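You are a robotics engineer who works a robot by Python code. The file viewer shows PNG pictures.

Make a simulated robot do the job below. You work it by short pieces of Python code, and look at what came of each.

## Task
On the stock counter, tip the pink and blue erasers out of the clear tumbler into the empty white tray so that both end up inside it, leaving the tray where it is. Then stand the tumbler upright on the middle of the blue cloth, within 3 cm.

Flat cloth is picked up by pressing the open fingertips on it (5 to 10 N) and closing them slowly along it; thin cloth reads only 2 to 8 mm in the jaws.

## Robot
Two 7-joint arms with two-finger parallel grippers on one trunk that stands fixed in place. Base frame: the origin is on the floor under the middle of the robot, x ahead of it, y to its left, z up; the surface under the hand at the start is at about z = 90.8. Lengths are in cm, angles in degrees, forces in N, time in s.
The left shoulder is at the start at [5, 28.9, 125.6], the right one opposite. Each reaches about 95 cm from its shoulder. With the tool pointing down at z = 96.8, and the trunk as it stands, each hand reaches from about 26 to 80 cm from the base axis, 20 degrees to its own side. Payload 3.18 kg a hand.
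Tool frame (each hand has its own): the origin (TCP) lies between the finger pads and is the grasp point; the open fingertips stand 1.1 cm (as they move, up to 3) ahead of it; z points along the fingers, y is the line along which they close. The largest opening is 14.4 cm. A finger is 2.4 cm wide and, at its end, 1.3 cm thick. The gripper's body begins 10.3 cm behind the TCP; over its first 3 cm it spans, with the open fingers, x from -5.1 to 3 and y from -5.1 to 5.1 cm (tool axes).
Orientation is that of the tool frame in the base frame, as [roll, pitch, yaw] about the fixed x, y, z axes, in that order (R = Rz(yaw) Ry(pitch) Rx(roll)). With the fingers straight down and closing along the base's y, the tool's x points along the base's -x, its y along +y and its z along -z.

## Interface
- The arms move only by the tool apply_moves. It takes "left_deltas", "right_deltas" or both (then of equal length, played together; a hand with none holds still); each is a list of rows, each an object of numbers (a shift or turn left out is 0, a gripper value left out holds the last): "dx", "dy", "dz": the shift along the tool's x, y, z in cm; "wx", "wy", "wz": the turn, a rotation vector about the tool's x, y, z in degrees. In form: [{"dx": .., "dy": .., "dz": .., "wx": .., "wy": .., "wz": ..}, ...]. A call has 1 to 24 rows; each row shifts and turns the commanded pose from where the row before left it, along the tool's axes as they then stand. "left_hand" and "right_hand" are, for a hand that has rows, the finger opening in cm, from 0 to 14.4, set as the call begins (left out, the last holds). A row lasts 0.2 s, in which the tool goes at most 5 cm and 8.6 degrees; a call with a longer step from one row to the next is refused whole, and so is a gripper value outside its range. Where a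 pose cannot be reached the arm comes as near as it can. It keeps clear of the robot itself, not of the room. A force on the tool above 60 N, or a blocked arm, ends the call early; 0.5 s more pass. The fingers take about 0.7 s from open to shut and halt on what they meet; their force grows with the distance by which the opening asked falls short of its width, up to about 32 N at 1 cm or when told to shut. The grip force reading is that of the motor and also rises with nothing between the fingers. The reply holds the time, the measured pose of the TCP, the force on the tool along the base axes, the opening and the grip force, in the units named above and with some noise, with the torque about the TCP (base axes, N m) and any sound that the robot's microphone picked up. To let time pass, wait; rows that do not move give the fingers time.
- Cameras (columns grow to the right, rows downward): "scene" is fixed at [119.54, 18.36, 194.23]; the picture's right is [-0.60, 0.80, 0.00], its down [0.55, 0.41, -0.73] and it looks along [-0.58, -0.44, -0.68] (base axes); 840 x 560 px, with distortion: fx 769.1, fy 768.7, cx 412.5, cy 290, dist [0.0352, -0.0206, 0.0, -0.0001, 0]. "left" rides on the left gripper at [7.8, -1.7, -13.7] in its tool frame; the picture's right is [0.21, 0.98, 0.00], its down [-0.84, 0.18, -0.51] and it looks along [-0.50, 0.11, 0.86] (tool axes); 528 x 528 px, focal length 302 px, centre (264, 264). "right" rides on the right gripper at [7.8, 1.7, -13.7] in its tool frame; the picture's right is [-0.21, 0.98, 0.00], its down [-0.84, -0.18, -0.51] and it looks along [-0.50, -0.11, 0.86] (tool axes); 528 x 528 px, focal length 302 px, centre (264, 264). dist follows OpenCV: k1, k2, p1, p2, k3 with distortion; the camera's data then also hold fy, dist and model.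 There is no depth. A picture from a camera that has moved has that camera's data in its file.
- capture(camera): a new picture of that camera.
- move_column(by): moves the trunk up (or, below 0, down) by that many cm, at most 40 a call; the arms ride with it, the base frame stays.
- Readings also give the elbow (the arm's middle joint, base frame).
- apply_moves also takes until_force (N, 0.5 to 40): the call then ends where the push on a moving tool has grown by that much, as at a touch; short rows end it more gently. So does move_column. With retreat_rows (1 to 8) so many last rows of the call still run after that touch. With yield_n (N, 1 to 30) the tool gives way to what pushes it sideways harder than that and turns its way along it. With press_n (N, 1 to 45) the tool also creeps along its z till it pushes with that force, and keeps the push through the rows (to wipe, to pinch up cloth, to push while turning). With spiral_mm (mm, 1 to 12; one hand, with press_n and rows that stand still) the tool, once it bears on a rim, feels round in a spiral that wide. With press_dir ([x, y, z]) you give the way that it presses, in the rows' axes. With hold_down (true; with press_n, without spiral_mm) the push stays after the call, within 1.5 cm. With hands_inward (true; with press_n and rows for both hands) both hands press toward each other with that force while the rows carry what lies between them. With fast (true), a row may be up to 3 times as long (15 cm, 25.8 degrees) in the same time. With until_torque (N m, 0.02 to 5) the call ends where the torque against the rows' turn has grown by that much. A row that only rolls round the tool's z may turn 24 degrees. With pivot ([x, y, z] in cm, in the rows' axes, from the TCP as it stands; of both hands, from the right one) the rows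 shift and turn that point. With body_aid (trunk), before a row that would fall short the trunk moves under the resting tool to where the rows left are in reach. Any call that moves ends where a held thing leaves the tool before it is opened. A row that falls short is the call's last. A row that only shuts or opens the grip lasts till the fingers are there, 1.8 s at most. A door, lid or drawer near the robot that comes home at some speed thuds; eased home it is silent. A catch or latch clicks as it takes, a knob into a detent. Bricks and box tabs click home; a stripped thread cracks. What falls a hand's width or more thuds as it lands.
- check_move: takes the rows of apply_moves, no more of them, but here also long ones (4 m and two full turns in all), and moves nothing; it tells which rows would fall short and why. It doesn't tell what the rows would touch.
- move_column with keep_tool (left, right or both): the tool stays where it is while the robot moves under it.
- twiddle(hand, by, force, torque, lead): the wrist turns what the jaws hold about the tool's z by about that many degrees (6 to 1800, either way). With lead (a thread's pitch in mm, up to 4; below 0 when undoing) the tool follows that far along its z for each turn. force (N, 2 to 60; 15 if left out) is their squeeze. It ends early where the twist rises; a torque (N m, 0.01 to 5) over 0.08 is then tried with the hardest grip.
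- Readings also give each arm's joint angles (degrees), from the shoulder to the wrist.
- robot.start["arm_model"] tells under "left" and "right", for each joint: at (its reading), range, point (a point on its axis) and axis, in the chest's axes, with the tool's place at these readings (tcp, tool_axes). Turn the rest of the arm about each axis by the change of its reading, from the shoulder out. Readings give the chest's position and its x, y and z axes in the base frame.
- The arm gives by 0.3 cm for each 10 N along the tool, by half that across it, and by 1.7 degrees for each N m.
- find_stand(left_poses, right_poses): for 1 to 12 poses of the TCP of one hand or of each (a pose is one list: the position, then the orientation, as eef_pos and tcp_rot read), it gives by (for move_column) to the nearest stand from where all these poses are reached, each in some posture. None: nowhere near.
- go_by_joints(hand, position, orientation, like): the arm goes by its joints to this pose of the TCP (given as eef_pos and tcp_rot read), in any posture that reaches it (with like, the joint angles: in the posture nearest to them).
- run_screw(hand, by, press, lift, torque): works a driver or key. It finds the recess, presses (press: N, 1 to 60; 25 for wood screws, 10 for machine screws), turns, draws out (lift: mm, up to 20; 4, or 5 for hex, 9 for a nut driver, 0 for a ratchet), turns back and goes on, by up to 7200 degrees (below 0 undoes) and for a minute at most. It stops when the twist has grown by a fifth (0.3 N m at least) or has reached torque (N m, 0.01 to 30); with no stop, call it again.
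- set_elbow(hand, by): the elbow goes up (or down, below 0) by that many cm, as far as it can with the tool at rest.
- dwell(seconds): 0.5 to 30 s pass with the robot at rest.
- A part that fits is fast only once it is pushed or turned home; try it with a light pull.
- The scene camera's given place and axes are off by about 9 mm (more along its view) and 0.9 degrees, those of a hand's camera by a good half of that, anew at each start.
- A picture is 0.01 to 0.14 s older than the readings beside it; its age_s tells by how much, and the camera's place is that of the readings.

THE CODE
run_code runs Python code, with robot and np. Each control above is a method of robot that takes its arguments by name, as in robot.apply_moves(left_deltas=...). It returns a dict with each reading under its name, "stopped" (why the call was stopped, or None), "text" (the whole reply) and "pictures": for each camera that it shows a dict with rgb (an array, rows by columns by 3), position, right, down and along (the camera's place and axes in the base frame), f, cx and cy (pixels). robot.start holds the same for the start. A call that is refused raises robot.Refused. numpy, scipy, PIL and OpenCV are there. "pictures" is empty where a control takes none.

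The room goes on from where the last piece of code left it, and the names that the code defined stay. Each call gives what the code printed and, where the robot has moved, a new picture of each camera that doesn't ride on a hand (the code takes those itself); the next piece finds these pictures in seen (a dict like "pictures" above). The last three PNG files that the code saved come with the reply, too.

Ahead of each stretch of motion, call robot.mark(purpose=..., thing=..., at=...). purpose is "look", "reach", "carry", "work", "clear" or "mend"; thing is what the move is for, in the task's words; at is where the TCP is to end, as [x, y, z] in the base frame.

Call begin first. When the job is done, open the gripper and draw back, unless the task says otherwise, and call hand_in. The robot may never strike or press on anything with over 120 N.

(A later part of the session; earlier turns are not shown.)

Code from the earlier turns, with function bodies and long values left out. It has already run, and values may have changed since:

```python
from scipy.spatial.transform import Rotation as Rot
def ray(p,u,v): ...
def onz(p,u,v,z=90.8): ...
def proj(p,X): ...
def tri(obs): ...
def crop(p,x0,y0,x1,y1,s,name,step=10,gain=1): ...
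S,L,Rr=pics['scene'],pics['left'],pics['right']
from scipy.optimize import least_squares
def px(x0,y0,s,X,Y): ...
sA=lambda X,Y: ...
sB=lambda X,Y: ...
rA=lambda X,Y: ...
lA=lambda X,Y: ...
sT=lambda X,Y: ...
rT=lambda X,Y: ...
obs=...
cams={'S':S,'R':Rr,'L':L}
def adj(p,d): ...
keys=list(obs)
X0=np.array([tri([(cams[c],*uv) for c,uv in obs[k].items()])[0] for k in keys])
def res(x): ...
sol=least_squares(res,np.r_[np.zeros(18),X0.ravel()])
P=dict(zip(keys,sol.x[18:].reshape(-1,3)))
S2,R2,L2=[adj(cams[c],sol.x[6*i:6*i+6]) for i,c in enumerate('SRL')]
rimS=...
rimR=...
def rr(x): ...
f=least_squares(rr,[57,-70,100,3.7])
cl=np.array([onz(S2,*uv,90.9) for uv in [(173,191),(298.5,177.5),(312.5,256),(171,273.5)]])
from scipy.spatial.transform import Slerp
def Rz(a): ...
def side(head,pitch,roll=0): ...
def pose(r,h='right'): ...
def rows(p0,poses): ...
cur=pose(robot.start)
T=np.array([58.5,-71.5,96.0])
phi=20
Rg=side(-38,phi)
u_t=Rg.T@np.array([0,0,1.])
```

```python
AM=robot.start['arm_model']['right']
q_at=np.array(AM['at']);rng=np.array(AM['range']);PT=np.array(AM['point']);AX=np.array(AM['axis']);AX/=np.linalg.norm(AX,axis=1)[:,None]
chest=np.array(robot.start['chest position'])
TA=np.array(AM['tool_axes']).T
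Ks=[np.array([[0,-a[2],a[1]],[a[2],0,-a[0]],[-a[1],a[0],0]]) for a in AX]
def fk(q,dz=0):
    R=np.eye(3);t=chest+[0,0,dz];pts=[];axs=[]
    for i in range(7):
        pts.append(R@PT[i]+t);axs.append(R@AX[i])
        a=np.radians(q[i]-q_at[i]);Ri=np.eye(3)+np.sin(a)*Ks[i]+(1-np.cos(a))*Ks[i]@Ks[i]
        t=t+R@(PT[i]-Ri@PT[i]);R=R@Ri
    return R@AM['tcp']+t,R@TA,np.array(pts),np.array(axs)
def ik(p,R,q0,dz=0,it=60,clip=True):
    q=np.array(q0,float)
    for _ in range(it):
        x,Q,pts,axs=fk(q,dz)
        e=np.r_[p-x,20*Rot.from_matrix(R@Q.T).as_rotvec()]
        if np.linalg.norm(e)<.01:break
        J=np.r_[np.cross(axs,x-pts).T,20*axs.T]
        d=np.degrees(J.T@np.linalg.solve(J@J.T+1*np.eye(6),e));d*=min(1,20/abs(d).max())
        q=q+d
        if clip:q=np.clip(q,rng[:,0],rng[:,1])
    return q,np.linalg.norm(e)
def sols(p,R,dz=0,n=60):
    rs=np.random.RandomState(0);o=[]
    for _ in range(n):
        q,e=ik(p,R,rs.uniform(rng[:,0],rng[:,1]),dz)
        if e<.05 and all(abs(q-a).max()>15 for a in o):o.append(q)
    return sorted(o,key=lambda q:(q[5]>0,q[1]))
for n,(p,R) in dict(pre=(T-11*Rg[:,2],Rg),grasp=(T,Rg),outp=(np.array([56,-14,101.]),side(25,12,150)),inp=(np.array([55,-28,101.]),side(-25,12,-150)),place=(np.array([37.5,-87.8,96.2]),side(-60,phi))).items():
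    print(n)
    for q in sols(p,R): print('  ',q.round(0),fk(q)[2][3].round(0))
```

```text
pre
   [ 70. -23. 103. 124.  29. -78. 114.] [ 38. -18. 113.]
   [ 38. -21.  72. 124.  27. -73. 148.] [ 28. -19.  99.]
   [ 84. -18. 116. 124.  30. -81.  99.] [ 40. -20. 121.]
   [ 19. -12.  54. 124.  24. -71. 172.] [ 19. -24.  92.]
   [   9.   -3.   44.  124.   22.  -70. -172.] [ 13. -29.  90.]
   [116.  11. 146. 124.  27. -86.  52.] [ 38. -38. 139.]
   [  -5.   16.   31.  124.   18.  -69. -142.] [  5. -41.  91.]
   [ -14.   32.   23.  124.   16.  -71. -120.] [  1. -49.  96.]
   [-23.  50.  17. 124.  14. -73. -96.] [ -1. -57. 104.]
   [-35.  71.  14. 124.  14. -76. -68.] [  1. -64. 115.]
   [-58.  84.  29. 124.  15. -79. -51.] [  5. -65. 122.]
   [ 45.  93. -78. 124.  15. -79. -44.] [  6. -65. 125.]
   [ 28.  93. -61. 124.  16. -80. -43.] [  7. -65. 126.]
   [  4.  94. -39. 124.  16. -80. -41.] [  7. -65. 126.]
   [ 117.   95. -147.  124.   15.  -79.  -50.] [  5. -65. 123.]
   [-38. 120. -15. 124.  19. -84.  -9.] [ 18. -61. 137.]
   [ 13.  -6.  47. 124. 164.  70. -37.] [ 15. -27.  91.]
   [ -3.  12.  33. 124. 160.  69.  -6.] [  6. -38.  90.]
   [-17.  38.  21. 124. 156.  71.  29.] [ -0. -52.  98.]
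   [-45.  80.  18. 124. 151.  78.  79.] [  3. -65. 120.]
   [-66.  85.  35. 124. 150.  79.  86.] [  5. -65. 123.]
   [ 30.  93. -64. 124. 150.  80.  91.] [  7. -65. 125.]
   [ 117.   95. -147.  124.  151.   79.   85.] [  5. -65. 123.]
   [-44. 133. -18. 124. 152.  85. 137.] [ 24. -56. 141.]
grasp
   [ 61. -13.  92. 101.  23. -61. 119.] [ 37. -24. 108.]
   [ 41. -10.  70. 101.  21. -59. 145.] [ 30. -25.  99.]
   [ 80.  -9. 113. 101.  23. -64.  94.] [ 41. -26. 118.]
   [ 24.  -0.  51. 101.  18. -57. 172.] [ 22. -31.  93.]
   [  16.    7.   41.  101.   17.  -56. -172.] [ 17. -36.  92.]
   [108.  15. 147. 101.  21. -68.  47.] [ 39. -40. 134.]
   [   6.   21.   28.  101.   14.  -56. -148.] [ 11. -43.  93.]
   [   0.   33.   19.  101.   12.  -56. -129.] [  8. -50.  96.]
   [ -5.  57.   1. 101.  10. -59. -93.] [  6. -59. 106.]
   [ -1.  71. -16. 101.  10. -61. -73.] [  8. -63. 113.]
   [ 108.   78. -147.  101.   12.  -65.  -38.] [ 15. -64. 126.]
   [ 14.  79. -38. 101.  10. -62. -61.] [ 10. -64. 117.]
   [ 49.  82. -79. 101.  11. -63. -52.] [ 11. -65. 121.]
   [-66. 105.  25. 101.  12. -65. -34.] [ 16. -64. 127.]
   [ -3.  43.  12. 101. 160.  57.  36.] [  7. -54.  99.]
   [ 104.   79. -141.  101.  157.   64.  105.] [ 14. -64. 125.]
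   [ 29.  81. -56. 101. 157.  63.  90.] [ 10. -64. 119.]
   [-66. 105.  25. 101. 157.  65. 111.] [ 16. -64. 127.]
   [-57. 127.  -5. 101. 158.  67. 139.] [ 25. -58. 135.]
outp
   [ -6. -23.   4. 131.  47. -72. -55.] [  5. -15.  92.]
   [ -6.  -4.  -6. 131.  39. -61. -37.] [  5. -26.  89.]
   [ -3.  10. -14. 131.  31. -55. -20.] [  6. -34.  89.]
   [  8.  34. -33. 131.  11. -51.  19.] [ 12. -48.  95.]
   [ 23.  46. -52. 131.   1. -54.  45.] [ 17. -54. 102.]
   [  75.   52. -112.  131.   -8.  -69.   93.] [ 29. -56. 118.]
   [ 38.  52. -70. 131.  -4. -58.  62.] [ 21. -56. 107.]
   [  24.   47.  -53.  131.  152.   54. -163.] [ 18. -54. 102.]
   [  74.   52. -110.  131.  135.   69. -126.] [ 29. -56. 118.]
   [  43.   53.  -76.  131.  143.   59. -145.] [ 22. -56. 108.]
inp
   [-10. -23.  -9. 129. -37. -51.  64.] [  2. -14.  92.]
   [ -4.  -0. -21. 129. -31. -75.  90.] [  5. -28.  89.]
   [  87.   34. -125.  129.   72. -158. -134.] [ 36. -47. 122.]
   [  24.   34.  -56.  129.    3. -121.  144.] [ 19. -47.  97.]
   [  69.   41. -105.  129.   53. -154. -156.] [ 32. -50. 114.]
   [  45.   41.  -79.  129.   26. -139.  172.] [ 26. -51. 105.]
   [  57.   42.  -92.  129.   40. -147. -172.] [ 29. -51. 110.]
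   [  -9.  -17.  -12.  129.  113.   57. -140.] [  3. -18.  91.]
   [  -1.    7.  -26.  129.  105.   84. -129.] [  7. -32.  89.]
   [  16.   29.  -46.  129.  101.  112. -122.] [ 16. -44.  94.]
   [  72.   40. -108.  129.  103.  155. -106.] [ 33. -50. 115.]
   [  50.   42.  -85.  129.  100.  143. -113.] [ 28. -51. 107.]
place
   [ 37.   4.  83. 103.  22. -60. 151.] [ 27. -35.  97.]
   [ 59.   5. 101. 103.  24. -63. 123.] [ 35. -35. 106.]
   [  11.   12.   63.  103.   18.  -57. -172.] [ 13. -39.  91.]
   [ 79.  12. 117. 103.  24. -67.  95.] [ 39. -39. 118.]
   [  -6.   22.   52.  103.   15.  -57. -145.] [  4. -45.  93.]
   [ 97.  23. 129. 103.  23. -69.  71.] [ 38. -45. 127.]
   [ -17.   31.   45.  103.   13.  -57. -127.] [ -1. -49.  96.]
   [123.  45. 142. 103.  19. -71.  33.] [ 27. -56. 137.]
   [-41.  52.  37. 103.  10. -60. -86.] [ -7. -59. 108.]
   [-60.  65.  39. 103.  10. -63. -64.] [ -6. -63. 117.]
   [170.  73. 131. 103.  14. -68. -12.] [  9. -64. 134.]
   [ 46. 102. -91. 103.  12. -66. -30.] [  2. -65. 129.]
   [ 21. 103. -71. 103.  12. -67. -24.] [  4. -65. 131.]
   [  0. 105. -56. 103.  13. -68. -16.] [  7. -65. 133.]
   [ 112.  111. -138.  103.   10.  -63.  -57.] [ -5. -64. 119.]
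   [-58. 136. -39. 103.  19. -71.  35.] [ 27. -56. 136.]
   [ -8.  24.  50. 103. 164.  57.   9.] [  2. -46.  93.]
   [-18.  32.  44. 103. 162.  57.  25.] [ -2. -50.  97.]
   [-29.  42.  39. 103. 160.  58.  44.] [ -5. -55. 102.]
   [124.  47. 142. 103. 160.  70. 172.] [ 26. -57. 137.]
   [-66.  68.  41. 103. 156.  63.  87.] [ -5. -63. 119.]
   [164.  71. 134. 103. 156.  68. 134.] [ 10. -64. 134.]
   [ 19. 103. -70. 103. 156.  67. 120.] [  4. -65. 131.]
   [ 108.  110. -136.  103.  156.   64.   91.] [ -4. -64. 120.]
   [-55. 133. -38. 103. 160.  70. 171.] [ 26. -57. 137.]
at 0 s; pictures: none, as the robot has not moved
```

```python
wall=lambda P:-0.71*(P[...,0]-29.8)+0.704*(P[...,1]+124.5)
q0=np.array(robot.start['right_joint angles'])
for head,back,upx,seed in [(-38,11,3,[0,90,-35,120,14,-75,-50]),(-25,11,3,[10,85,-45,120,10,-70,-50]),(-25,11,3,[0,70,-20,120,10,-70,-70])]:
    Rg=side(head,phi);pre=T-back*Rg[:,2]+[0,0,upx]
    q1,e=ik(pre,Rg,seed);print(head,q1,e,pre)
    for s in np.linspace(0,1,11):
        x,Q,pts,_=fk(q0+(q1-q0)*s)
        d=pre-cur[0];d/=np.linalg.norm(d)
        print('  ',x.round(0),Q[:,2],Q[:,0],'wall',wall(x).round(0),'off',np.linalg.norm(np.cross(x-cur[0],d)).round(0),'elb',pts[3].round(0))
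```

```text
-38 [  0.81  99.45 -34.14 126.37  19.71 -79.57 -39.77] 0.005934311041844488 [ 50.35 -65.14 102.76]
   [ 41. -49. 132.] [ 0.  0. -1.] [-1.  0. -0.] wall 45.0 off 0.0 elb [ 12. -60. 143.]
   [ 45. -49. 127.] [ 0.1   0.05 -0.99] [-0.84 -0.53 -0.11] wall 42.0 off 3.0 elb [ 12. -61. 142.]
   [ 48. -47. 123.] [ 0.22  0.18 -0.96] [-0.45 -0.85 -0.26] wall 41.0 off 8.0 elb [ 11. -62. 140.]
   [ 52. -44. 121.] [ 0.35  0.35 -0.87] [ 0.   -0.93 -0.37] wall 41.0 off 13.0 elb [ 11. -62. 139.]
   [ 55. -41. 120.] [ 0.49  0.49 -0.72] [ 0.36 -0.87 -0.35] wall 41.0 off 18.0 elb [ 10. -63. 138.]
   [ 58. -40. 119.] [ 0.65  0.54 -0.53] [ 0.55 -0.82 -0.17] wall 39.0 off 20.0 elb [ 10. -63. 137.]
   [ 61. -42. 119.] [ 0.81  0.47 -0.35] [ 0.53 -0.85  0.08] wall 36.0 off 21.0 elb [  9. -64. 135.]
   [ 62. -47. 117.] [ 0.93  0.27 -0.24] [ 0.34 -0.87  0.34] wall 32.0 off 20.0 elb [  9. -64. 134.]
   [ 61. -53. 113.] [ 0.98 -0.01 -0.22] [ 0.13 -0.78  0.61] wall 28.0 off 16.0 elb [  8. -65. 133.]
   [ 57. -60. 108.] [ 0.91 -0.32 -0.27] [ 0.06 -0.54  0.84] wall 26.0 off 9.0 elb [  8. -65. 131.]
   [ 50. -65. 103.] [ 0.74 -0.58 -0.34] [ 0.27 -0.21  0.94] wall 27.0 off 0.0 elb [  8. -65. 130.]
-25 [  8.25 109.82 -51.74 123.09  -6.4  -56.26 -30.25] 0.003508707380239826 [ 49.13 -67.13 102.76]
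   [ 41. -49. 132.] [ 0.  0. -1.] [-1.  0. -0.] wall 45.0 off 0.0 elb [ 12. -60. 143.]
   [ 44. -51. 127.] [ 0.07  0.   -1.  ] [-0.87 -0.49 -0.06] wall 42.0 off 2.0 elb [ 12. -61. 142.]
   [ 47. -50. 123.] [ 0.16  0.07 -0.98] [-0.55 -0.82 -0.15] wall 40.0 off 6.0 elb [ 11. -61. 142.]
   [ 50. -49. 119.] [ 0.27  0.18 -0.95] [-0.15 -0.96 -0.22] wall 39.0 off 10.0 elb [ 11. -62. 141.]
   [ 52. -47. 116.] [ 0.39  0.3  -0.87] [ 0.22 -0.95 -0.22] wall 38.0 off 13.0 elb [ 10. -62. 140.]
   [ 55. -46. 113.] [ 0.53  0.38 -0.76] [ 0.47 -0.88 -0.11] wall 37.0 off 16.0 elb [  9. -62. 140.]
   [ 57. -47. 112.] [ 0.67  0.38 -0.63] [ 0.57 -0.82  0.11] wall 36.0 off 17.0 elb [  8. -63. 139.]
   [ 58. -50. 110.] [ 0.81  0.29 -0.51] [ 0.52 -0.77  0.38] wall 33.0 off 16.0 elb [  8. -63. 138.]
   [ 57. -55. 108.] [ 0.9   0.11 -0.42] [ 0.38 -0.67  0.64] wall 30.0 off 13.0 elb [  7. -63. 137.]
   [ 54. -61. 106.] [ 0.92 -0.13 -0.37] [ 0.27 -0.45  0.85] wall 27.0 off 7.0 elb [  6. -64. 137.]
   [ 49. -67. 103.] [ 0.85 -0.4  -0.34] [ 0.31 -0.14  0.94] wall 27.0 off 0.0 elb [  6. -64. 136.]
-25 [ -5.58 114.64 -43.37 123.09  -7.79 -59.77 -19.98] 0.008130239561674264 [ 49.13 -67.13 102.76]
   [ 41. -49. 132.] [ 0.  0. -1.] [-1.  0. -0.] wall 45.0 off 0.0 elb [ 12. -60. 143.]
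   [ 44. -50. 127.] [ 0.06 -0.01 -1.  ] [-0.88 -0.48 -0.05] wall 42.0 off 3.0 elb [ 12. -61. 142.]
   [ 48. -50. 122.] [ 0.15  0.05 -0.99] [-0.56 -0.82 -0.13] wall 40.0 off 7.0 elb [ 12. -61. 142.]
   [ 51. -48. 118.] [ 0.25  0.16 -0.96] [-0.17 -0.96 -0.2 ] wall 39.0 off 11.0 elb [ 12. -61. 141.]
   [ 53. -46. 114.] [ 0.36  0.27 -0.89] [ 0.18 -0.96 -0.22] wall 39.0 off 15.0 elb [ 11. -61. 141.]
   [ 55. -45. 112.] [ 0.5   0.35 -0.79] [ 0.44 -0.89 -0.12] wall 38.0 off 17.0 elb [ 11. -62. 141.]
   [ 57. -46. 110.] [ 0.64  0.36 -0.68] [ 0.55 -0.83  0.07] wall 36.0 off 19.0 elb [ 11. -62. 140.]
   [ 58. -49. 108.] [ 0.78  0.28 -0.56] [ 0.53 -0.78  0.33] wall 33.0 off 17.0 elb [ 10. -62. 140.]
   [ 57. -54. 106.] [ 0.88  0.1  -0.47] [ 0.41 -0.68  0.61] wall 30.0 off 14.0 elb [ 10. -62. 139.]
   [ 54. -60. 104.] [ 0.91 -0.14 -0.4 ] [ 0.3  -0.47  0.83] wall 28.0 off 8.0 elb [  9. -63. 139.]
   [ 49. -67. 103.] [ 0.85 -0.4  -0.34] [ 0.31 -0.14  0.94] wall 27.0 off 0.0 elb [  9. -63. 139.]
at 0 s; pictures: none, as the robot has not moved
```

```python
phi=15;head=-33
T=np.array([58.5,-71.5,95.9])
Rg=side(head,phi);pre=T-10*Rg[:,2]+[0,0,2.5]
q1,e=ik(pre,Rg,[5,80,-35,124,12,-72,-62]);print(q1,e,pre)
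d=pre-cur[0];d/=np.linalg.norm(d)
path=[fk(q0+(q1-q0)*s) for s in np.linspace(0,1,41)]
print('max off',max(np.linalg.norm(np.cross(a[0]-cur[0],d)) for a in path))
tips=np.array([a[0]+a[1]@[0,s*8,1.1] for a in path for s in(1,-1)])
print('tip min dist to tumbler axis',np.linalg.norm(tips[:,:2]-T[:2],axis=1).min(),'min z',tips[:,2].min())
assert e<.05 and np.linalg.norm(tips[:,:2]-T[:2],axis=1).min()>7
eul=lambda R:[float(a) for a in Rot.from_matrix(R).as_euler('xyz',degrees=True)]
robot.mark(purpose='reach',thing='clear tumbler',at=T.tolist())
try:
    r=robot.go_by_joints(hand='right',position=pre.tolist(),orientation=eul(Rg),like=q1.tolist());print(r['text'])
    c=robot.capture(camera='right');H1=c['pictures']['right'];crop(H1,0,0,528,528,2,'a.png',step=50,gain=1.3)
except robot.Refused as ex: print('refused',ex)
```

```text
[ -4.91 100.16 -36.94 122.61   3.28 -75.49 -30.75] 0.007974825622074232 [ 50.4  -66.24 100.99]
max off 19.931210556922522
tip min dist to tumbler axis 5.236566005502651 min z 100.6516620989348
Traceback (most recent call last):
  File "code8", line 11, in <module>
    assert e<.05 and np.linalg.norm(tips[:,:2]-T[:2],axis=1).min()>7
           ^^^^^^^^^^^^^^^^^^^^^^^^^^^^^^^^^^^^^^^^^^^^^^^^^^^^^^^^^
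AssertionError
at 0 s; pictures: none, as the robot has not moved
```

```python
def clear_cyl(P):
    dr=np.maximum(np.linalg.norm(P[:,:2]-T[:2],axis=1)-4,0);dz=np.maximum(P[:,2]-99.9,0);return np.hypot(dr,dz).min()
for head in(-33,-38):
  for back,up in((11,3.5),(12,3),(13,3)):
    for seed in([5,80,-35,124,12,-72,-62],[15,70,-40,124,12,-72,-75],[25,90,-60,124,12,-72,-50]):
        Rg=side(head,phi);pre=T-back*Rg[:,2]+[0,0,up]
        q1,e=ik(pre,Rg,seed)
        d=pre-cur[0];d/=np.linalg.norm(d)
        path=[fk(q0+(q1-q0)*s) for s in np.linspace(0,1,61)]
        tips=np.array([a[0]+a[1]@[x,s*y,1.1] for a in path for s in(1,-1) for y in(7.2,8.5) for x in(-1.2,1.2)])
        print(head,back,up,q1.round(0),round(e,2),'off',round(max(np.linalg.norm(np.cross(a[0]-cur[0],d)) for a in path),1),'clear',round(clear_cyl(tips),1))
```

```text
-33 11 3.5 [ -5. 103. -38. 125.   5. -77. -28.] 0.0 off 20.5 clear 2.8
-33 11 3.5 [ -3. 103. -39. 125.   5. -77. -29.] 0.0 off 20.3 clear 2.7
-33 11 3.5 [ 24.  99. -61. 125.   4. -74. -37.] 0.0 off 17.4 clear 2.9
-33 12 3 [ -6. 104. -39. 127.   5. -79. -26.] 0.0 off 20.8 clear 3.4
-33 12 3 [ -4. 103. -40. 127.   4. -79. -27.] 0.0 off 20.5 clear 3.5
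-33 12 3 [ 23.  99. -62. 127.   4. -76. -36.] 0.0 off 17.6 clear 3.3
-33 13 3 [ -6. 105. -39. 129.   5. -81. -24.] 0.0 off 21.1 clear 4.1
-33 13 3 [ -4. 105. -41. 129.   5. -81. -25.] 0.01 off 20.8 clear 4.2
-33 13 3 [ 23. 100. -63. 129.   4. -78. -34.] 0.0 off 17.9 clear 4.2
-38 11 3.5 [ -3.  97. -33. 126.  13. -85. -35.] 0.0 off 21.2 clear 3.0
-38 11 3.5 [ -4.  97. -33. 126.  13. -85. -35.] 0.0 off 21.2 clear 3.0
-38 11 3.5 [ 25.  94. -60. 126.  12. -84. -39.] 0.0 off 18.4 clear 3.1
-38 12 3 [ -4.  97. -34. 127.  13. -87. -33.] 0.0 off 21.4 clear 3.5
-38 12 3 [ -4.  97. -34. 127.  13. -87. -33.] 0.0 off 21.5 clear 3.5
-38 12 3 [ 25.  94. -60. 127.  12. -86. -38.] 0.0 off 18.6 clear 3.4
-38 13 3 [ -4.  98. -34. 129.  14. -89. -31.] 0.01 off 21.8 clear 4.4
-38 13 3 [ -4.  98. -34. 129.  14. -89. -31.] 0.0 off 21.8 clear 4.4
-38 13 3 [ 24.  95. -60. 129.  13. -87. -37.] 0.0 off 18.9 clear 4.2
at 0 s; pictures: none, as the robot has not moved
```

```python
head=-35
Rg=side(head,phi);pre=T-12*Rg[:,2]+[0,0,3]
q1,e=ik(pre,Rg,[25,90,-60,124,12,-72,-50]);print(q1,e,pre)
eul=lambda R:[float(a) for a in Rot.from_matrix(R).as_euler('xyz',degrees=True)]
robot.mark(purpose='reach',thing='clear tumbler',at=T.tolist())
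try:
    r=robot.go_by_joints(hand='right',position=pre.tolist(),orientation=eul(Rg),like=q1.tolist());print(r['text'])
    c=robot.capture(camera='right');H1=c['pictures']['right'];crop(H1,0,0,528,528,2,'a.png',step=50,gain=1.3)
except robot.Refused as ex: print('refused',ex)
```

```text
[ 23.57  97.34 -61.33 127.13   7.13 -79.87 -36.64] 6.42796744519442e-05 [ 49.01 -64.85 102.01]
clock: 6.1
left_eef_pos: [41.82, -0.84, 122.08]
left_tcp_rot: [-179.9, 0.0, -179.8]
left_contact_force: [0.0, -0.1, -1.1]
left_moment: [0.02, -0.03, -0.03]
left_finger_gap: 14.38
left_grasp_force: 0.0
left_joint angles: [116.9, 10.2, -86.0, 94.8, -102.6, 118.1, -132.8]
left_elbow: [37.38, 32.18, 142.28]
right_eef_pos: [49.0, -64.94, 101.98]
right_tcp_rot: [179.9, -74.9, -34.9]
right_contact_force: [-0.1, 0.6, -1.2]
right_moment: [0.01, 0.01, 0.02]
right_finger_gap: 14.37
right_grasp_force: 0.2
right_joint angles: [19.4, 97.6, -57.5, 127.0, 7.3, -80.0, -36.0]
right_elbow: [5.43, -65.2, 128.31]
trunk travel left (down, up): [-33.5, 3.4]
chest position: [3.06, -0.05, 125.55]
chest axes: [[1.0, 0.0, 0.0001], [0.0, 1.0, 0.0], [-0.0001, 0.0, 1.0]]
at 6 s; pictures: scene, a.png
```

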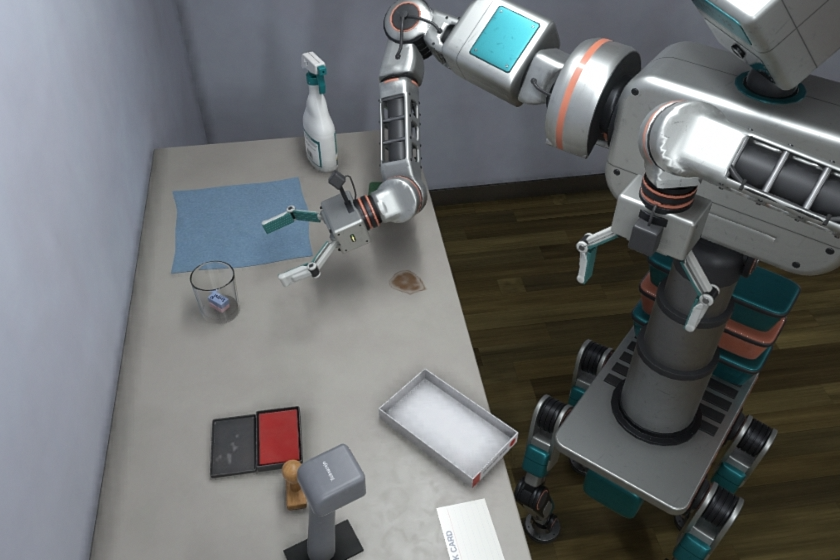

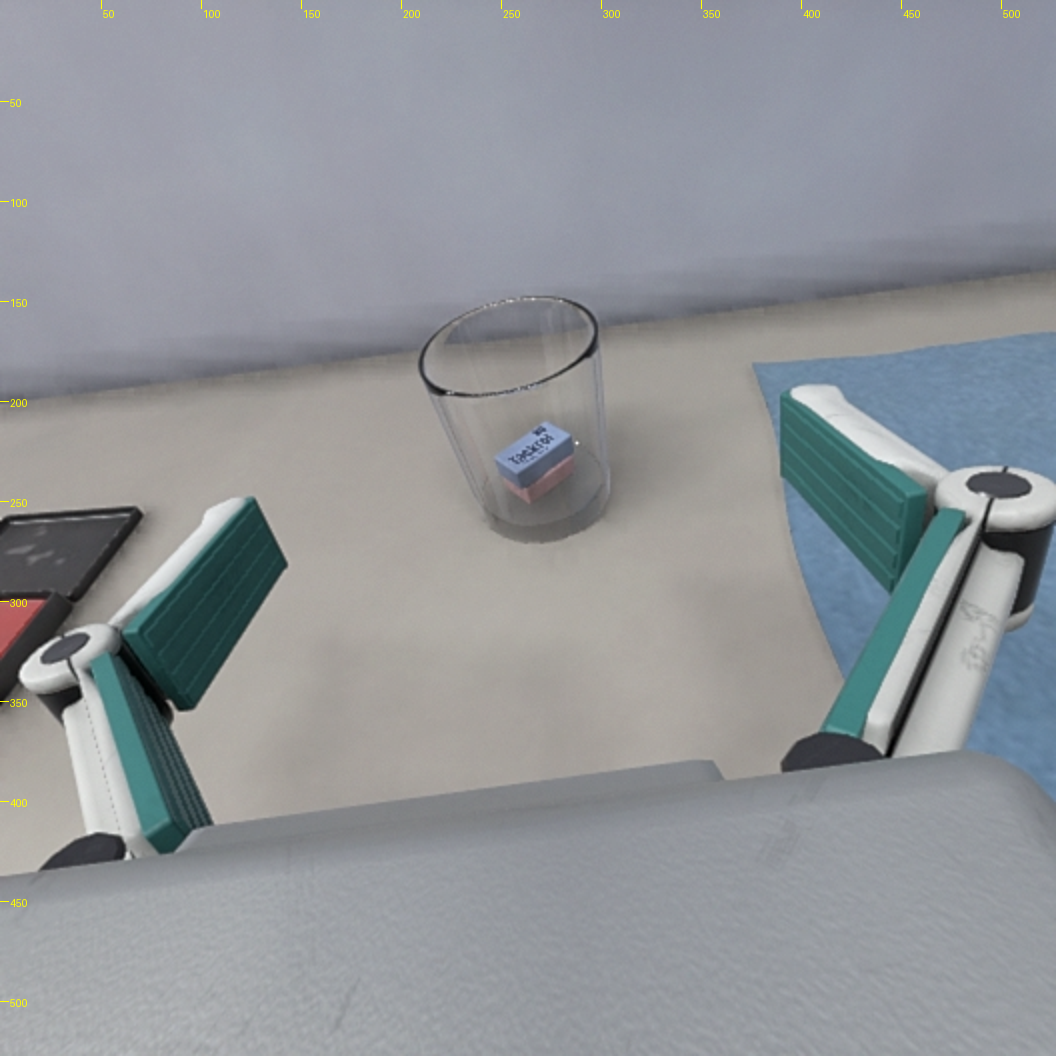

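```python
from PIL import ImageDraw
def circ(c,r,ax=np.array([0,0,1.]),n=48):
    a=np.cross(ax,[1,0.1,0]);a/=np.linalg.norm(a);b=np.cross(ax,a);t=np.linspace(0,2*np.pi,n,endpoint=False)
    return np.array(c)+r*(np.outer(np.cos(t),a)+np.outer(np.sin(t),b))
def overlay(p,box,s,sets,name,gain=1.2):
    im=crop(p,*box,s,name,gain=gain,step=10 if s>4 else 50);d=ImageDraw.Draw(im)
    for X in sets:
        for u,v in proj(p,X):
            x,y=(u-box[0])*s,(v-box[1])*s;d.ellipse([x-1.5,y-1.5,x+1.5,y+1.5],fill='red')
    im.save(name)
overlay(H1,(190,135,330,285),7,[circ([58.48,-71.47,99.82],3.89),circ([58.48,-71.47,90.8],3.5)],'a.png')
S1=seen['scene'];S1a=adj(S1,sol.x[:6])
p,R=pose(r)
overlay(S1a,(240,150,440,300),5,[np.array([p+R@[x,y,1.1] for x in(-1.2,1.2) for y in(-7.2,7.2)]+[H1['position']])],'b.png')
print(onz(H1,376.5,181.5,90.9))
```

```text
[ 59.15 -88.05  90.9 ]
at 6 s; pictures: a.png, b.png
```

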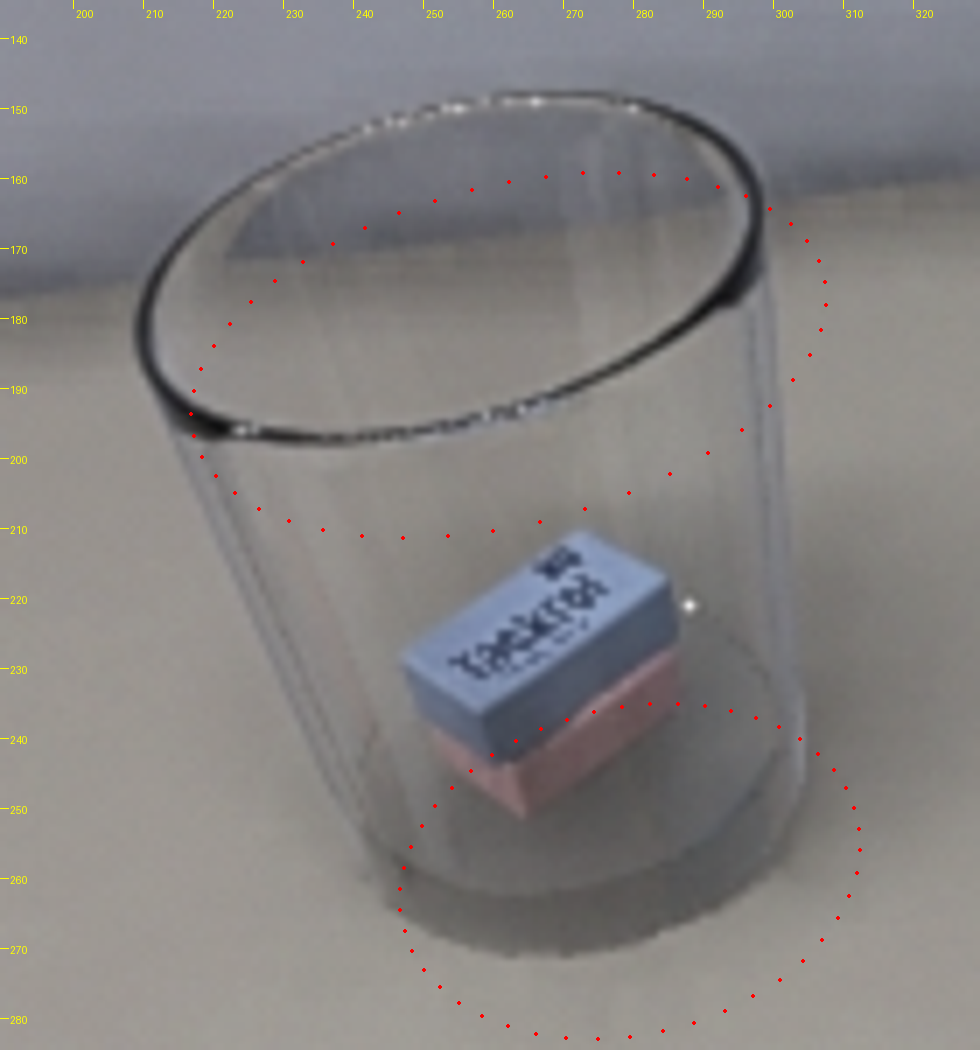

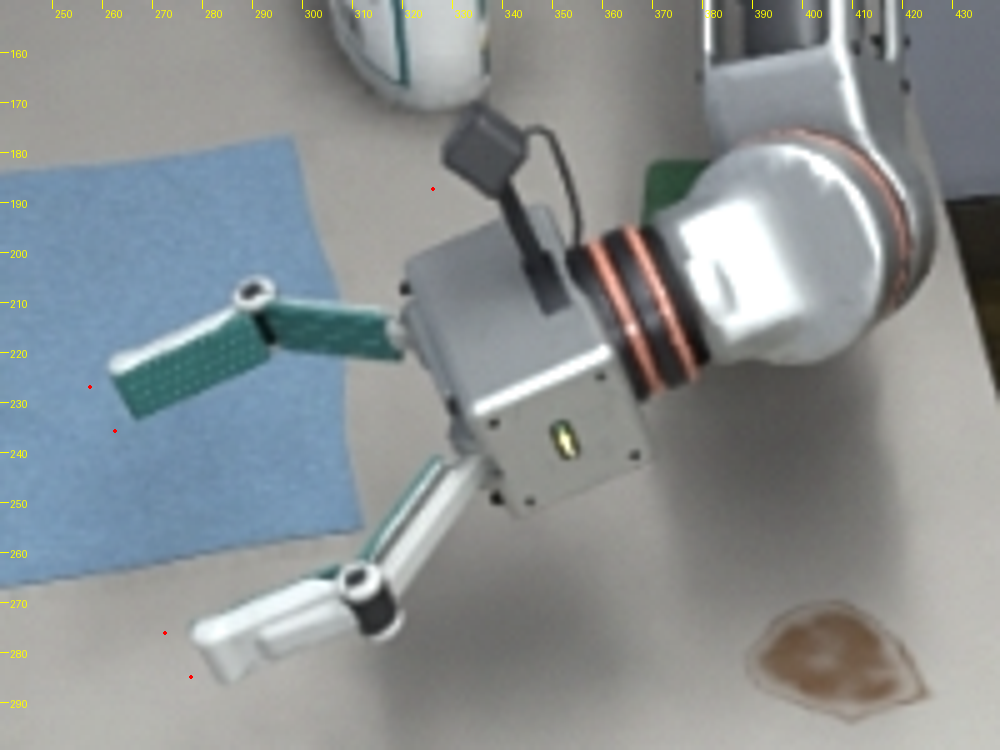

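```python
hA=lambda X,Y:px(190,135,7,X,Y); sG=lambda X,Y:px(240,150,5,X,Y)
rimH=[hA(*a) for a in [(143,330),(160,265),(210,205),(300,153),(400,118),(500,99),(600,97),(680,120),(740,165),(757,220),(735,285),(650,355),(570,392),(470,420),(350,439),(250,433),(175,400)]]
obs['er1']['H']=hA(484,714);obs['er2']['H']=hA(580,527)
obs['er3']=dict(S=sT(510,603),R=rT(578,382),H=hA(400,657))
obs['lid1']['H']=(69.5,254)
obs['red2']['H']=(25,299.5)
obs['cl4']=dict(S=sT(8,288),H=(376.3,181.5))
obs['cl3']['S']=sG(363,527);obs['stain']['S']=sG(931,694)
pR0,RR0=pose(robot.start);pL0,RL0=pose(robot.start,'left');pH,RH=pose(c)
def adjt(p,Rt,d): return adj(p,np.r_[Rt@d[:3],Rt@d[3:6]])
keys=list(obs)
def mk(x): return dict(S=adj(S,x[:6]),R=adjt(Rr,RR0,x[6:12]),H=adjt(H1,RH,x[6:12]),L=adjt(L,RL0,x[12:18]))
cs=mk(np.zeros(18))
X0=np.array([tri([(cs[c_],*uv) for c_,uv in obs[k].items()])[0] for k in keys])
def res(x,show=False):
    cs=mk(x);zt=x[18];rim=x[19:23];tz=x[23];X=x[24:].reshape(-1,3);r=[]
    for k,P_ in zip(keys,X):
        for c_,uv in obs[k].items():
            e=proj(cs[c_],P_)[0]-uv;r+=list(e/0.5)
            if show and abs(e).max()>.8:print(k,c_,e)
        if k in('card1','card2','stain','cl3','cl4'): r.append((P_[2]-zt-.05)/0.1)
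    for c_,pts in(('S',rimS),('R',rimR),('H',rimH)):
        for uv in pts:r.append((np.linalg.norm(onz(cs[c_],*uv,rim[2])[:2]-rim[:2])-rim[3])/.15)
    for c_,t,uv in[('S',(1.2,7.19),sG(108,372)),('S',(-1.2,7.19),sG(135,420)),('S',(1.2,-7.19),sG(190,626)),('H',(1.2,7.19),(390.5,196.5)),('H',(-1.2,7.19),(390.5,238)),('H',(1.2,-7.19),(127.5,248.5)),('H',(-1.2,-7.19),(144,283))]:
        e=proj(cs[c_],pH+RH@[*t,tz])[0]-uv;r+=list(e/(.7 if c_=='S' else 1.5))
        if show:print('tip',c_,e)
    r+=list(x[:3]/.7)+list(x[3:6]/.6)+list(x[6:9]/.4)+list(x[9:12]/.4)+list(x[12:15]/.4)+list(x[15:18]/.4)+[(zt-90.8)/.7,(tz-1.1)/.1]
    return np.array(r)
so2=least_squares(res,np.r_[np.zeros(18),90.8,58.5,-71.5,99.8,3.9,1.1,X0.ravel()])
x=so2.x;res(x,True);print(so2.cost,x[:18].reshape(3,6),'table',x[18],'rim',x[19:23],x[23])
P=dict(zip(keys,x[24:].reshape(-1,3)))
for k in P:print(k,P[k])
cs=mk(x);S2=cs['S'];CAL=x.copy()
print('base r',[np.linalg.norm(onz(cs['H'],*hA(*a),x[18])[:2]-x[19:21]).round(2) for a in[(390,905),(470,945),(560,957),(680,930),(790,850)]])
cl=np.array([onz(S2,*uv,x[18]+.1) for uv in [(173,191),sG(294,135),sG(363,527),sT(8,288)]]);print(cl,cl.mean(0))
```

```text
Traceback (most recent call last):
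  File "code12", line 10, in <module>
    pR0,RR0=pose(robot.start);pL0,RL0=pose(robot.start,'left');pH,RH=pose(c)
                                                                     ~~~~^^^
  File "code5", line 9, in pose
    def pose(r,h='right'): return np.array(r[h+'_eef_pos'],float),Rot.from_euler('xyz',r[h+'_tcp_rot'],degrees=True).as_matrix()
                                           ~^^^^^^^^^^^^^^
KeyError: 'right_eef_pos'
at 6 s; pictures: none, as the robot has not moved
```

```python
rH1=r;pH,RH=pose(rH1)
def adjt(p,Rt,d): return adj(p,np.r_[Rt@d[:3],Rt@d[3:6]])
keys=list(obs)
def mk(x): return dict(S=adj(S,x[:6]),R=adjt(Rr,RR0,x[6:12]),H=adjt(H1,RH,x[6:12]),L=adjt(L,RL0,x[12:18]))
cs=mk(np.zeros(18))
X0=np.array([tri([(cs[c_],*uv) for c_,uv in obs[k].items()])[0] for k in keys])
def res(x,show=False):
    cs=mk(x);zt=x[18];rim=x[19:23];tz=x[23];X=x[24:].reshape(-1,3);r=[]
    for k,P_ in zip(keys,X):
        for c_,uv in obs[k].items():
            e=proj(cs[c_],P_)[0]-uv;r+=list(e/0.5)
            if show and abs(e).max()>.8:print(k,c_,e)
        if k in('card1','card2','stain','cl3','cl4'): r.append((P_[2]-zt-.05)/0.1)
    for c_,pts in(('S',rimS),('R',rimR),('H',rimH)):
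        for uv in pts:r.append((np.linalg.norm(onz(cs[c_],*uv,rim[2])[:2]-rim[:2])-rim[3])/.15)
    for c_,t,uv in[('S',(1.2,7.19),sG(108,372)),('S',(-1.2,7.19),sG(135,420)),('S',(1.2,-7.19),sG(190,626)),('H',(1.2,7.19),(390.5,196.5)),('H',(-1.2,7.19),(390.5,238)),('H',(1.2,-7.19),(127.5,248.5)),('H',(-1.2,-7.19),(144,283))]:
        e=proj(cs[c_],pH+RH@[*t,tz])[0]-uv;r+=list(e/(.7 if c_=='S' else 1.5))
        if show:print('tip',c_,e)
    r+=list(x[:3]/.7)+list(x[3:6]/.6)+list(x[6:9]/.4)+list(x[9:12]/.4)+list(x[12:15]/.4)+list(x[15:18]/.4)+[(zt-90.8)/.7,(tz-1.1)/.1]
    return np.array(r)
so2=least_squares(res,np.r_[np.zeros(18),90.8,58.5,-71.5,99.8,3.9,1.1,X0.ravel()])
x=so2.x;res(x,True);print(so2.cost,x[:18].reshape(3,6),'table',x[18],'rim',x[19:23],x[23])
P=dict(zip(keys,x[24:].reshape(-1,3)))
for k in P:print(k,P[k])
cs=mk(x);S2=cs['S'];CAL=x.copy()
print('base r',[np.linalg.norm(onz(cs['H'],*hA(*a),x[18])[:2]-x[19:21]).round(2) for a in[(390,905),(470,945),(560,957),(680,930),(790,850)]])
cl=np.array([onz(S2,*uv,x[18]+.1) for uv in [(173,191),sG(294,135),sG(363,527),sT(8,288)]]);print(cl,cl.mean(0))
```

```text
er1 R [-0.48  1.01]
er2 R [ 0.3  -0.82]
tip S [0.7  1.24]
tip S [0.23 0.38]
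tip S [-0.41 -0.46]
tip H [ 0.38 -0.57]
tip H [ 0.3  -0.34]
tip H [ 0.65 -0.74]
tip H [ 1.48 -0.56]
32.31966262416153 [[ 0.48  0.13  1.14  0.43 -0.73 -0.46]
 [-0.44  0.39 -0.23  0.29 -0.34 -0.05]
 [-0.53 -0.42  1.24 -0.21  0.14  0.15]] table 90.91918899239633 rim [ 59.27 -71.66  99.96   3.9 ] 0.9844887213216278
t1 [ 49.71 -30.85  93.39]
t2 [ 51.76 -11.11  93.35]
t3 [ 63.08 -12.25  93.48]
t4 [ 61.02 -31.89  93.32]
card1 [63.5  -9.77 90.95]
card2 [ 69.22 -14.7   90.95]
sb1 [ 78.6  -24.24  91.05]
sb2 [ 80.93 -19.28  91.06]
sb3 [ 87.86 -28.52  91.07]
red1 [ 68.6  -43.43  92.2 ]
red2 [ 72.94 -47.95  92.18]
red3 [ 80.   -40.94  92.16]
lid1 [ 78.07 -53.49  91.52]
lid2 [ 85.76 -45.84  91.34]
er1 [ 58.16 -69.88  94.15]
er2 [ 60.21 -73.3   94.35]
cl3 [ 37.2  -68.05  90.97]
stain [ 31.43 -43.66  90.96]
er3 [ 60.17 -69.85  94.13]
cl4 [ 58.08 -87.09  91.01]
base r [np.float64(3.51), np.float64(3.49), np.float64(3.59), np.float64(3.66), np.float64(3.75)]
[[  39.41 -107.81   91.02]
 [  18.74  -88.78   91.02]
 [  37.24  -68.09   91.02]
 [  58.06  -87.08   91.02]] [ 38.36 -87.94  91.02]
at 6 s; pictures: none, as the robot has not moved
```

```python
ZT=90.9
T=np.array([59.3,-71.6,96.0]);Rg=side(-35,phi);u_t=Rg.T@[0,0,1.]
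TRAY=np.array([P[k] for k in('t1','t2','t3','t4')]);TC=TRAY.mean(0);tl=TRAY[1]-TRAY[0];tl[2]=0;tl/=np.linalg.norm(tl);tw=np.array([tl[1],-tl[0],0])
import itertools
box=lambda xs,ys,zs:np.array(list(itertools.product(xs,ys,zs)),float)
parts=dict(fing=np.r_[box([-1.2,1.2],[-5.2,5.2],[2.7,1]),box([-1.5,1.5],[-5.9,5.9],[-1,-3,-4.3])],body=np.r_[box([-3,3],[-5.1,5.1],[-10.3,-16.5]),box([-5.1],[-2,2],[-10.3,-14])],cam=box([7,10.7],[0.2,3.6],[-13.3,-17.5]),wrist=circ([0,0,-25],5.5))
rim_t=circ(u_t*4.0,4.0,u_t);base_t=circ(-u_t*5.1,3.6,u_t)
parts['rim']=rim_t;parts['base']=base_t
LIP=TC+tl*2.0
def pourpose(roll,z,beta,psi=19):
    R=side(psi,beta,roll);u=R@u_t
    dn=np.array([0,0,-1.])+u[2]*u;dn/=np.linalg.norm(dn)
    off=4*u+4*dn
    p=LIP-off;p[2]=z
    return p,R,np.degrees(np.arccos(u[2])),np.degrees(np.arctan2(u[1],u[0]))
for roll,z,beta in[(30,103,15),(60,101.5,16),(80,100.7,17),(95,100.1,18),(110,99.6,19),(125,99.2,20),(140,99.0,20),(155,99,20)]:
    p,R,tilt,di=pourpose(roll,z,beta)
    print(roll,p,'tilt',round(tilt),'dir',round(di),{k:round(float((p+v@R.T)[:,2].min()),1) for k,v in parts.items()})
cur=pose(rH1)
CL=np.array([38.35,-87.9,96.1]);Rp=side(-55,phi)
ps=[(T,Rg),(T+[-1,3,7],side(-33,phi)),(np.array([57,-40,105.]),side(0,phi)),(np.array([57,-20,104.]),side(17,phi))]+[pourpose(*a)[:2] for a in[(30,103,15),(80,100.7,17),(125,99.2,20),(155,99,20),(90,104,17)]]+[(np.array([55,-40,105.]),side(-5,phi)),(CL+[0,0,3],Rp),(CL,Rp),(CL-12*Rp[:,2]+[0,0,5],Rp)]
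print(robot.check_move(right_deltas=rows(cur,ps))['text'])
q=np.array(rH1['right_joint angles']);a=cur
for b in ps:
    sl=Slerp([0,1],Rot.from_matrix([a[1],b[1]]))
    for s in np.linspace(0,1,15)[1:]:q,e=ik(a[0]+(b[0]-a[0])*s,sl(s).as_matrix(),q)
    print(q.round(0),round(e,1),fk(q)[2][3].round(0));a=b
```

```text
30 [ 55.19 -14.29 103.  ] tilt 29 dir -75 {'fing': 98.8, 'body': 100.4, 'cam': 110.6, 'wrist': 104.2, 'rim': 104.6, 'base': 96.8}
60 [ 55.53 -14.12 101.5 ] tilt 58 dir -79 {'fing': 95.9, 'body': 98.7, 'cam': 105.5, 'wrist': 103.1, 'rim': 100.3, 'base': 95.7}
80 [ 55.99 -14.74 100.7 ] tilt 76 dir -83 {'fing': 94.8, 'body': 98.4, 'cam': 102.4, 'wrist': 102.8, 'rim': 97.8, 'base': 96.0}
95 [ 56.37 -15.54 100.1 ] tilt 90 dir -87 {'fing': 94.2, 'body': 98.2, 'cam': 99.9, 'wrist': 102.6, 'rim': 96.1, 'base': 96.5}
110 [ 56.71 -16.56  99.6 ] tilt 103 dir -92 {'fing': 93.7, 'body': 97.5, 'cam': 97.3, 'wrist': 102.5, 'rim': 94.8, 'base': 97.3}
125 [ 56.91 -17.68  99.2 ] tilt 116 dir -100 {'fing': 93.6, 'body': 97.2, 'cam': 95.2, 'wrist': 102.6, 'rim': 93.9, 'base': 98.2}
140 [ 56.85 -18.83  99.  ] tilt 127 dir -110 {'fing': 94.1, 'body': 97.3, 'cam': 93.7, 'wrist': 102.4, 'rim': 93.4, 'base': 99.2}
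155 [ 56.47 -19.72  99.  ] tilt 137 dir -124 {'fing': 95.0, 'body': 97.9, 'cam': 93.0, 'wrist': 102.4, 'rim': 93.3, 'base': 100.3}
every row is in reach
[ 24.  80. -53.  99.  -1. -60. -52.] 0.0 [ 10. -64. 118.]
[ 26.  88. -51. 110.   9. -64. -56.] 0.0 [  9. -65. 123.]
[ 28.  80. -52. 134.   4. -60. -72.] 0.0 [ 11. -64. 119.]
[ 36.  56. -60. 135.   9. -66. -91.] 0.0 [ 20. -58. 108.]
[ 27.  44. -54. 136.   9. -71. -70.] 0.0 [ 19. -52. 101.]
[ 13.  34. -38. 133.  12. -66. -40.] 0.0 [ 15. -48.  96.]
[  4.  25. -22. 131.  24. -65. -16.] 0.0 [ 10. -43.  92.]
[ -1.  17. -12. 132.  31. -65.  -1.] 0.0 [  7. -39.  91.]
[ 15.  32. -34. 136.  20. -72. -34.] 0.0 [ 16. -47.  96.]
[ 15.  77. -40. 139.   7. -71. -72.] 0.0 [ 10. -64. 116.]
[  3. 107. -60. 104.   4. -69. -11.] 0.0 [  6. -65. 134.]
[  3. 103. -60. 101.   3. -70. -11.] 0.0 [  6. -65. 131.]
[  7. 120. -70. 130.  10. -86.  -1.] 0.0 [  4. -62. 141.]
at 6 s; pictures: scene
```

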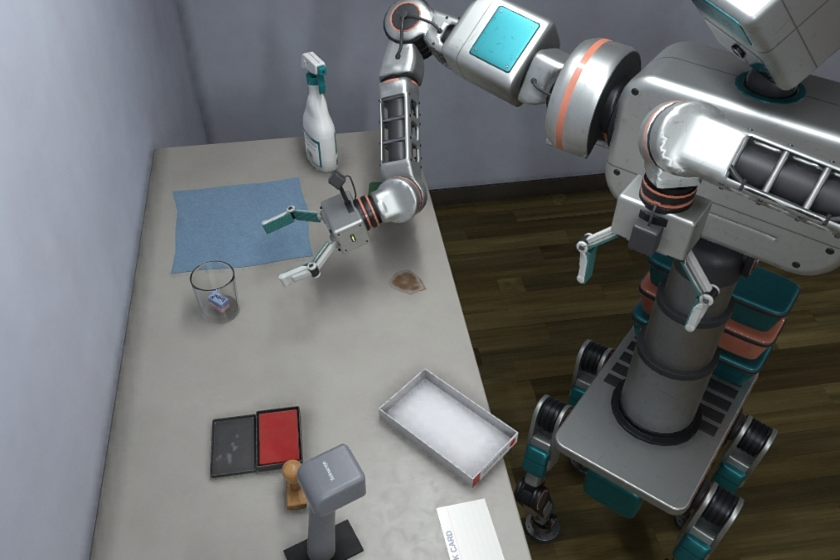

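```python
from scipy.interpolate import CubicSpline, PchipInterpolator
def ease(n): 
    s=np.linspace(0,1,n+1)[1:];return s*s*(3-2*s)
def brief(r): print({k:r[k] for k in r if k.startswith('right') or k in('stopped','clock') or 'sound' in k}); 
def look(name='a.png'):
    H=robot.capture(camera='right')['pictures']['right'];crop(H,0,0,528,528,2,name,step=50,gain=1.1);return H
cmd=(pre,side(-35,phi))
ps=[(pre+(T-pre)*s,Rg) for s in ease(8)]
robot.mark(purpose='reach',thing='clear tumbler',at=T.tolist())
r=robot.apply_moves(right_deltas=rows(cmd,ps),right_hand=11.5);cmd=ps[-1];brief(r)
H2=look();rH2=r
H2a=adjt(H2,pose(r)[1],CAL[6:12])
overlay(H2a,(0,0,528,528),2,[circ(CAL[19:22],3.9),circ([*CAL[19:21],ZT],3.55)],'a.png',gain=1.1)
```

```text
{'stopped': None, 'clock': 8.2, 'right_eef_pos': [59.32, -71.49, 96.05], 'right_tcp_rot': [179.8, -75.0, -34.9], 'right_contact_force': [-0.3, -0.4, -0.8], 'right_moment': [0.01, -0.01, 0.0], 'right_finger_gap': 11.48, 'right_grasp_force': 0.1, 'right_joint angles': [27.2, 80.2, -57.0, 98.5, -0.5, -60.1, -50.8], 'right_elbow': [10.51, -64.24, 118.51], "right joints allow a turn about the tool's z of": [350.0, -120.0]}
at 8 s; pictures: scene, a.png
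```

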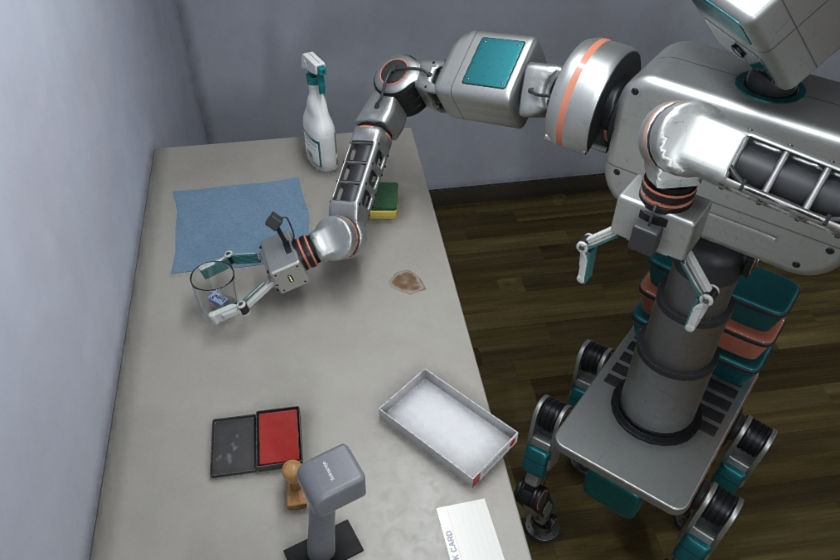

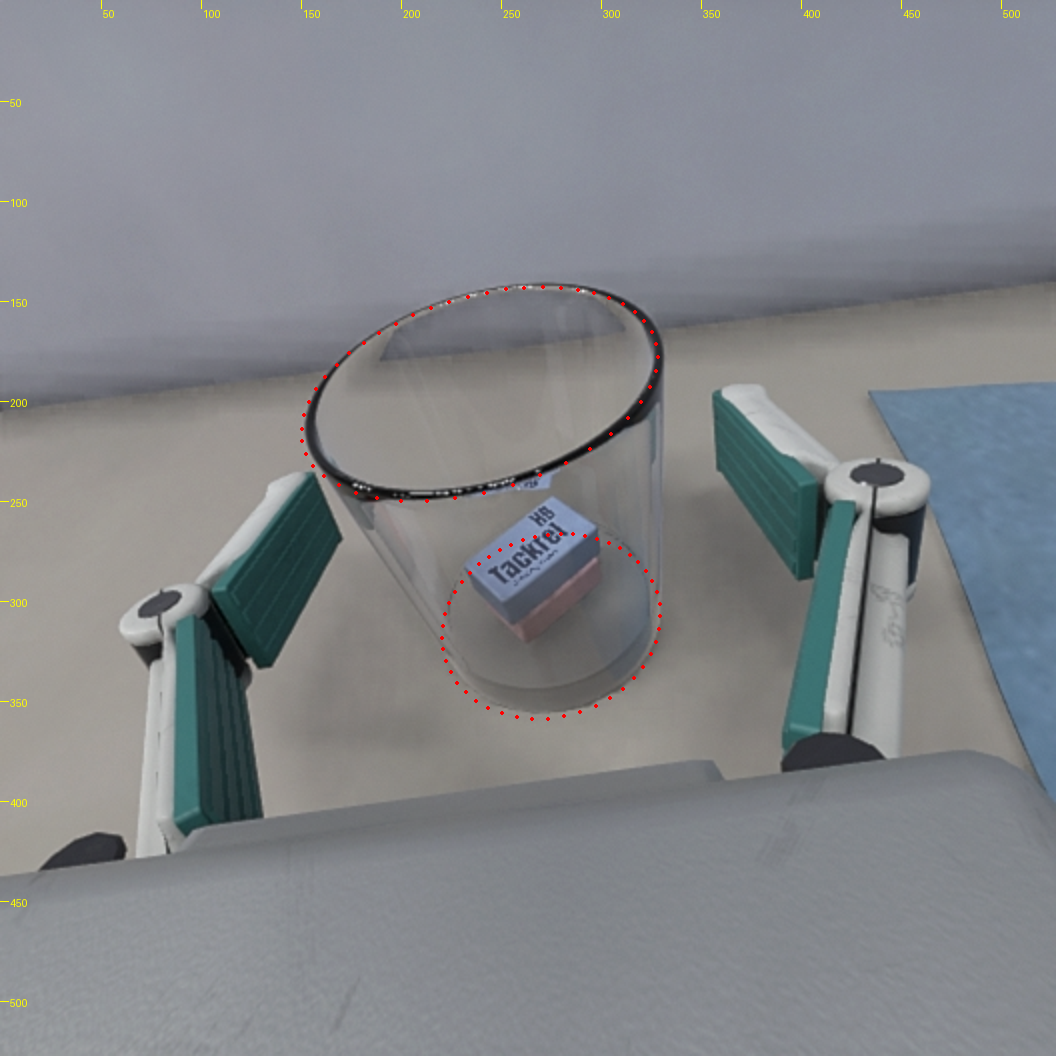

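```python
r=robot.apply_moves(right_deltas=[{}],right_hand=6.7);print(r['text']);rG=r
H3=look()
overlay(adjt(H3,pose(r)[1],CAL[6:12]),(0,0,528,528),2,[circ(CAL[19:22],3.9),circ([*CAL[19:21],ZT],3.55)],'a.png',gain=1.1)
```

```text
clock: 8.9
left_eef_pos: [41.81, -0.84, 122.08]
left_tcp_rot: [-179.9, 0.0, -179.8]
left_contact_force: [0.1, 0.1, -0.7]
left_mean force: [-0.19, 0.16, -0.23]
left_moment: [0.04, 0.02, 0.01]
left_finger_gap: 14.38
left_grasp_force: 0.0
left_joint angles: [116.8, 10.2, -86.0, 94.8, -102.6, 118.0, -132.7]
left_elbow: [37.71, 32.31, 142.03]
right_eef_pos: [59.37, -71.58, 96.13]
right_tcp_rot: [179.9, -74.9, -34.9]
right_contact_force: [-0.9, -1.2, 0.5]
right_mean force: [-0.22, -0.02, 0.63]
right_moment: [0.04, 0.01, 0.0]
right_finger_gap: 7.41
right_grasp_force: 21.3
right_joint angles: [27.3, 80.2, -57.0, 98.4, -0.5, -59.9, -50.9]
right_elbow: [10.51, -64.24, 118.51]
right joints allow a turn about the tool's z of: [350.0, -120.0]
trunk travel left (down, up): [-33.5, 3.4]
chest position: [3.05, -0.05, 125.6]
chest axes: [[1.0, 0.0, 0.0002], [0.0, 1.0, 0.0], [-0.0002, 0.0, 1.0]]
at 9 s; pictures: scene, a.png
```

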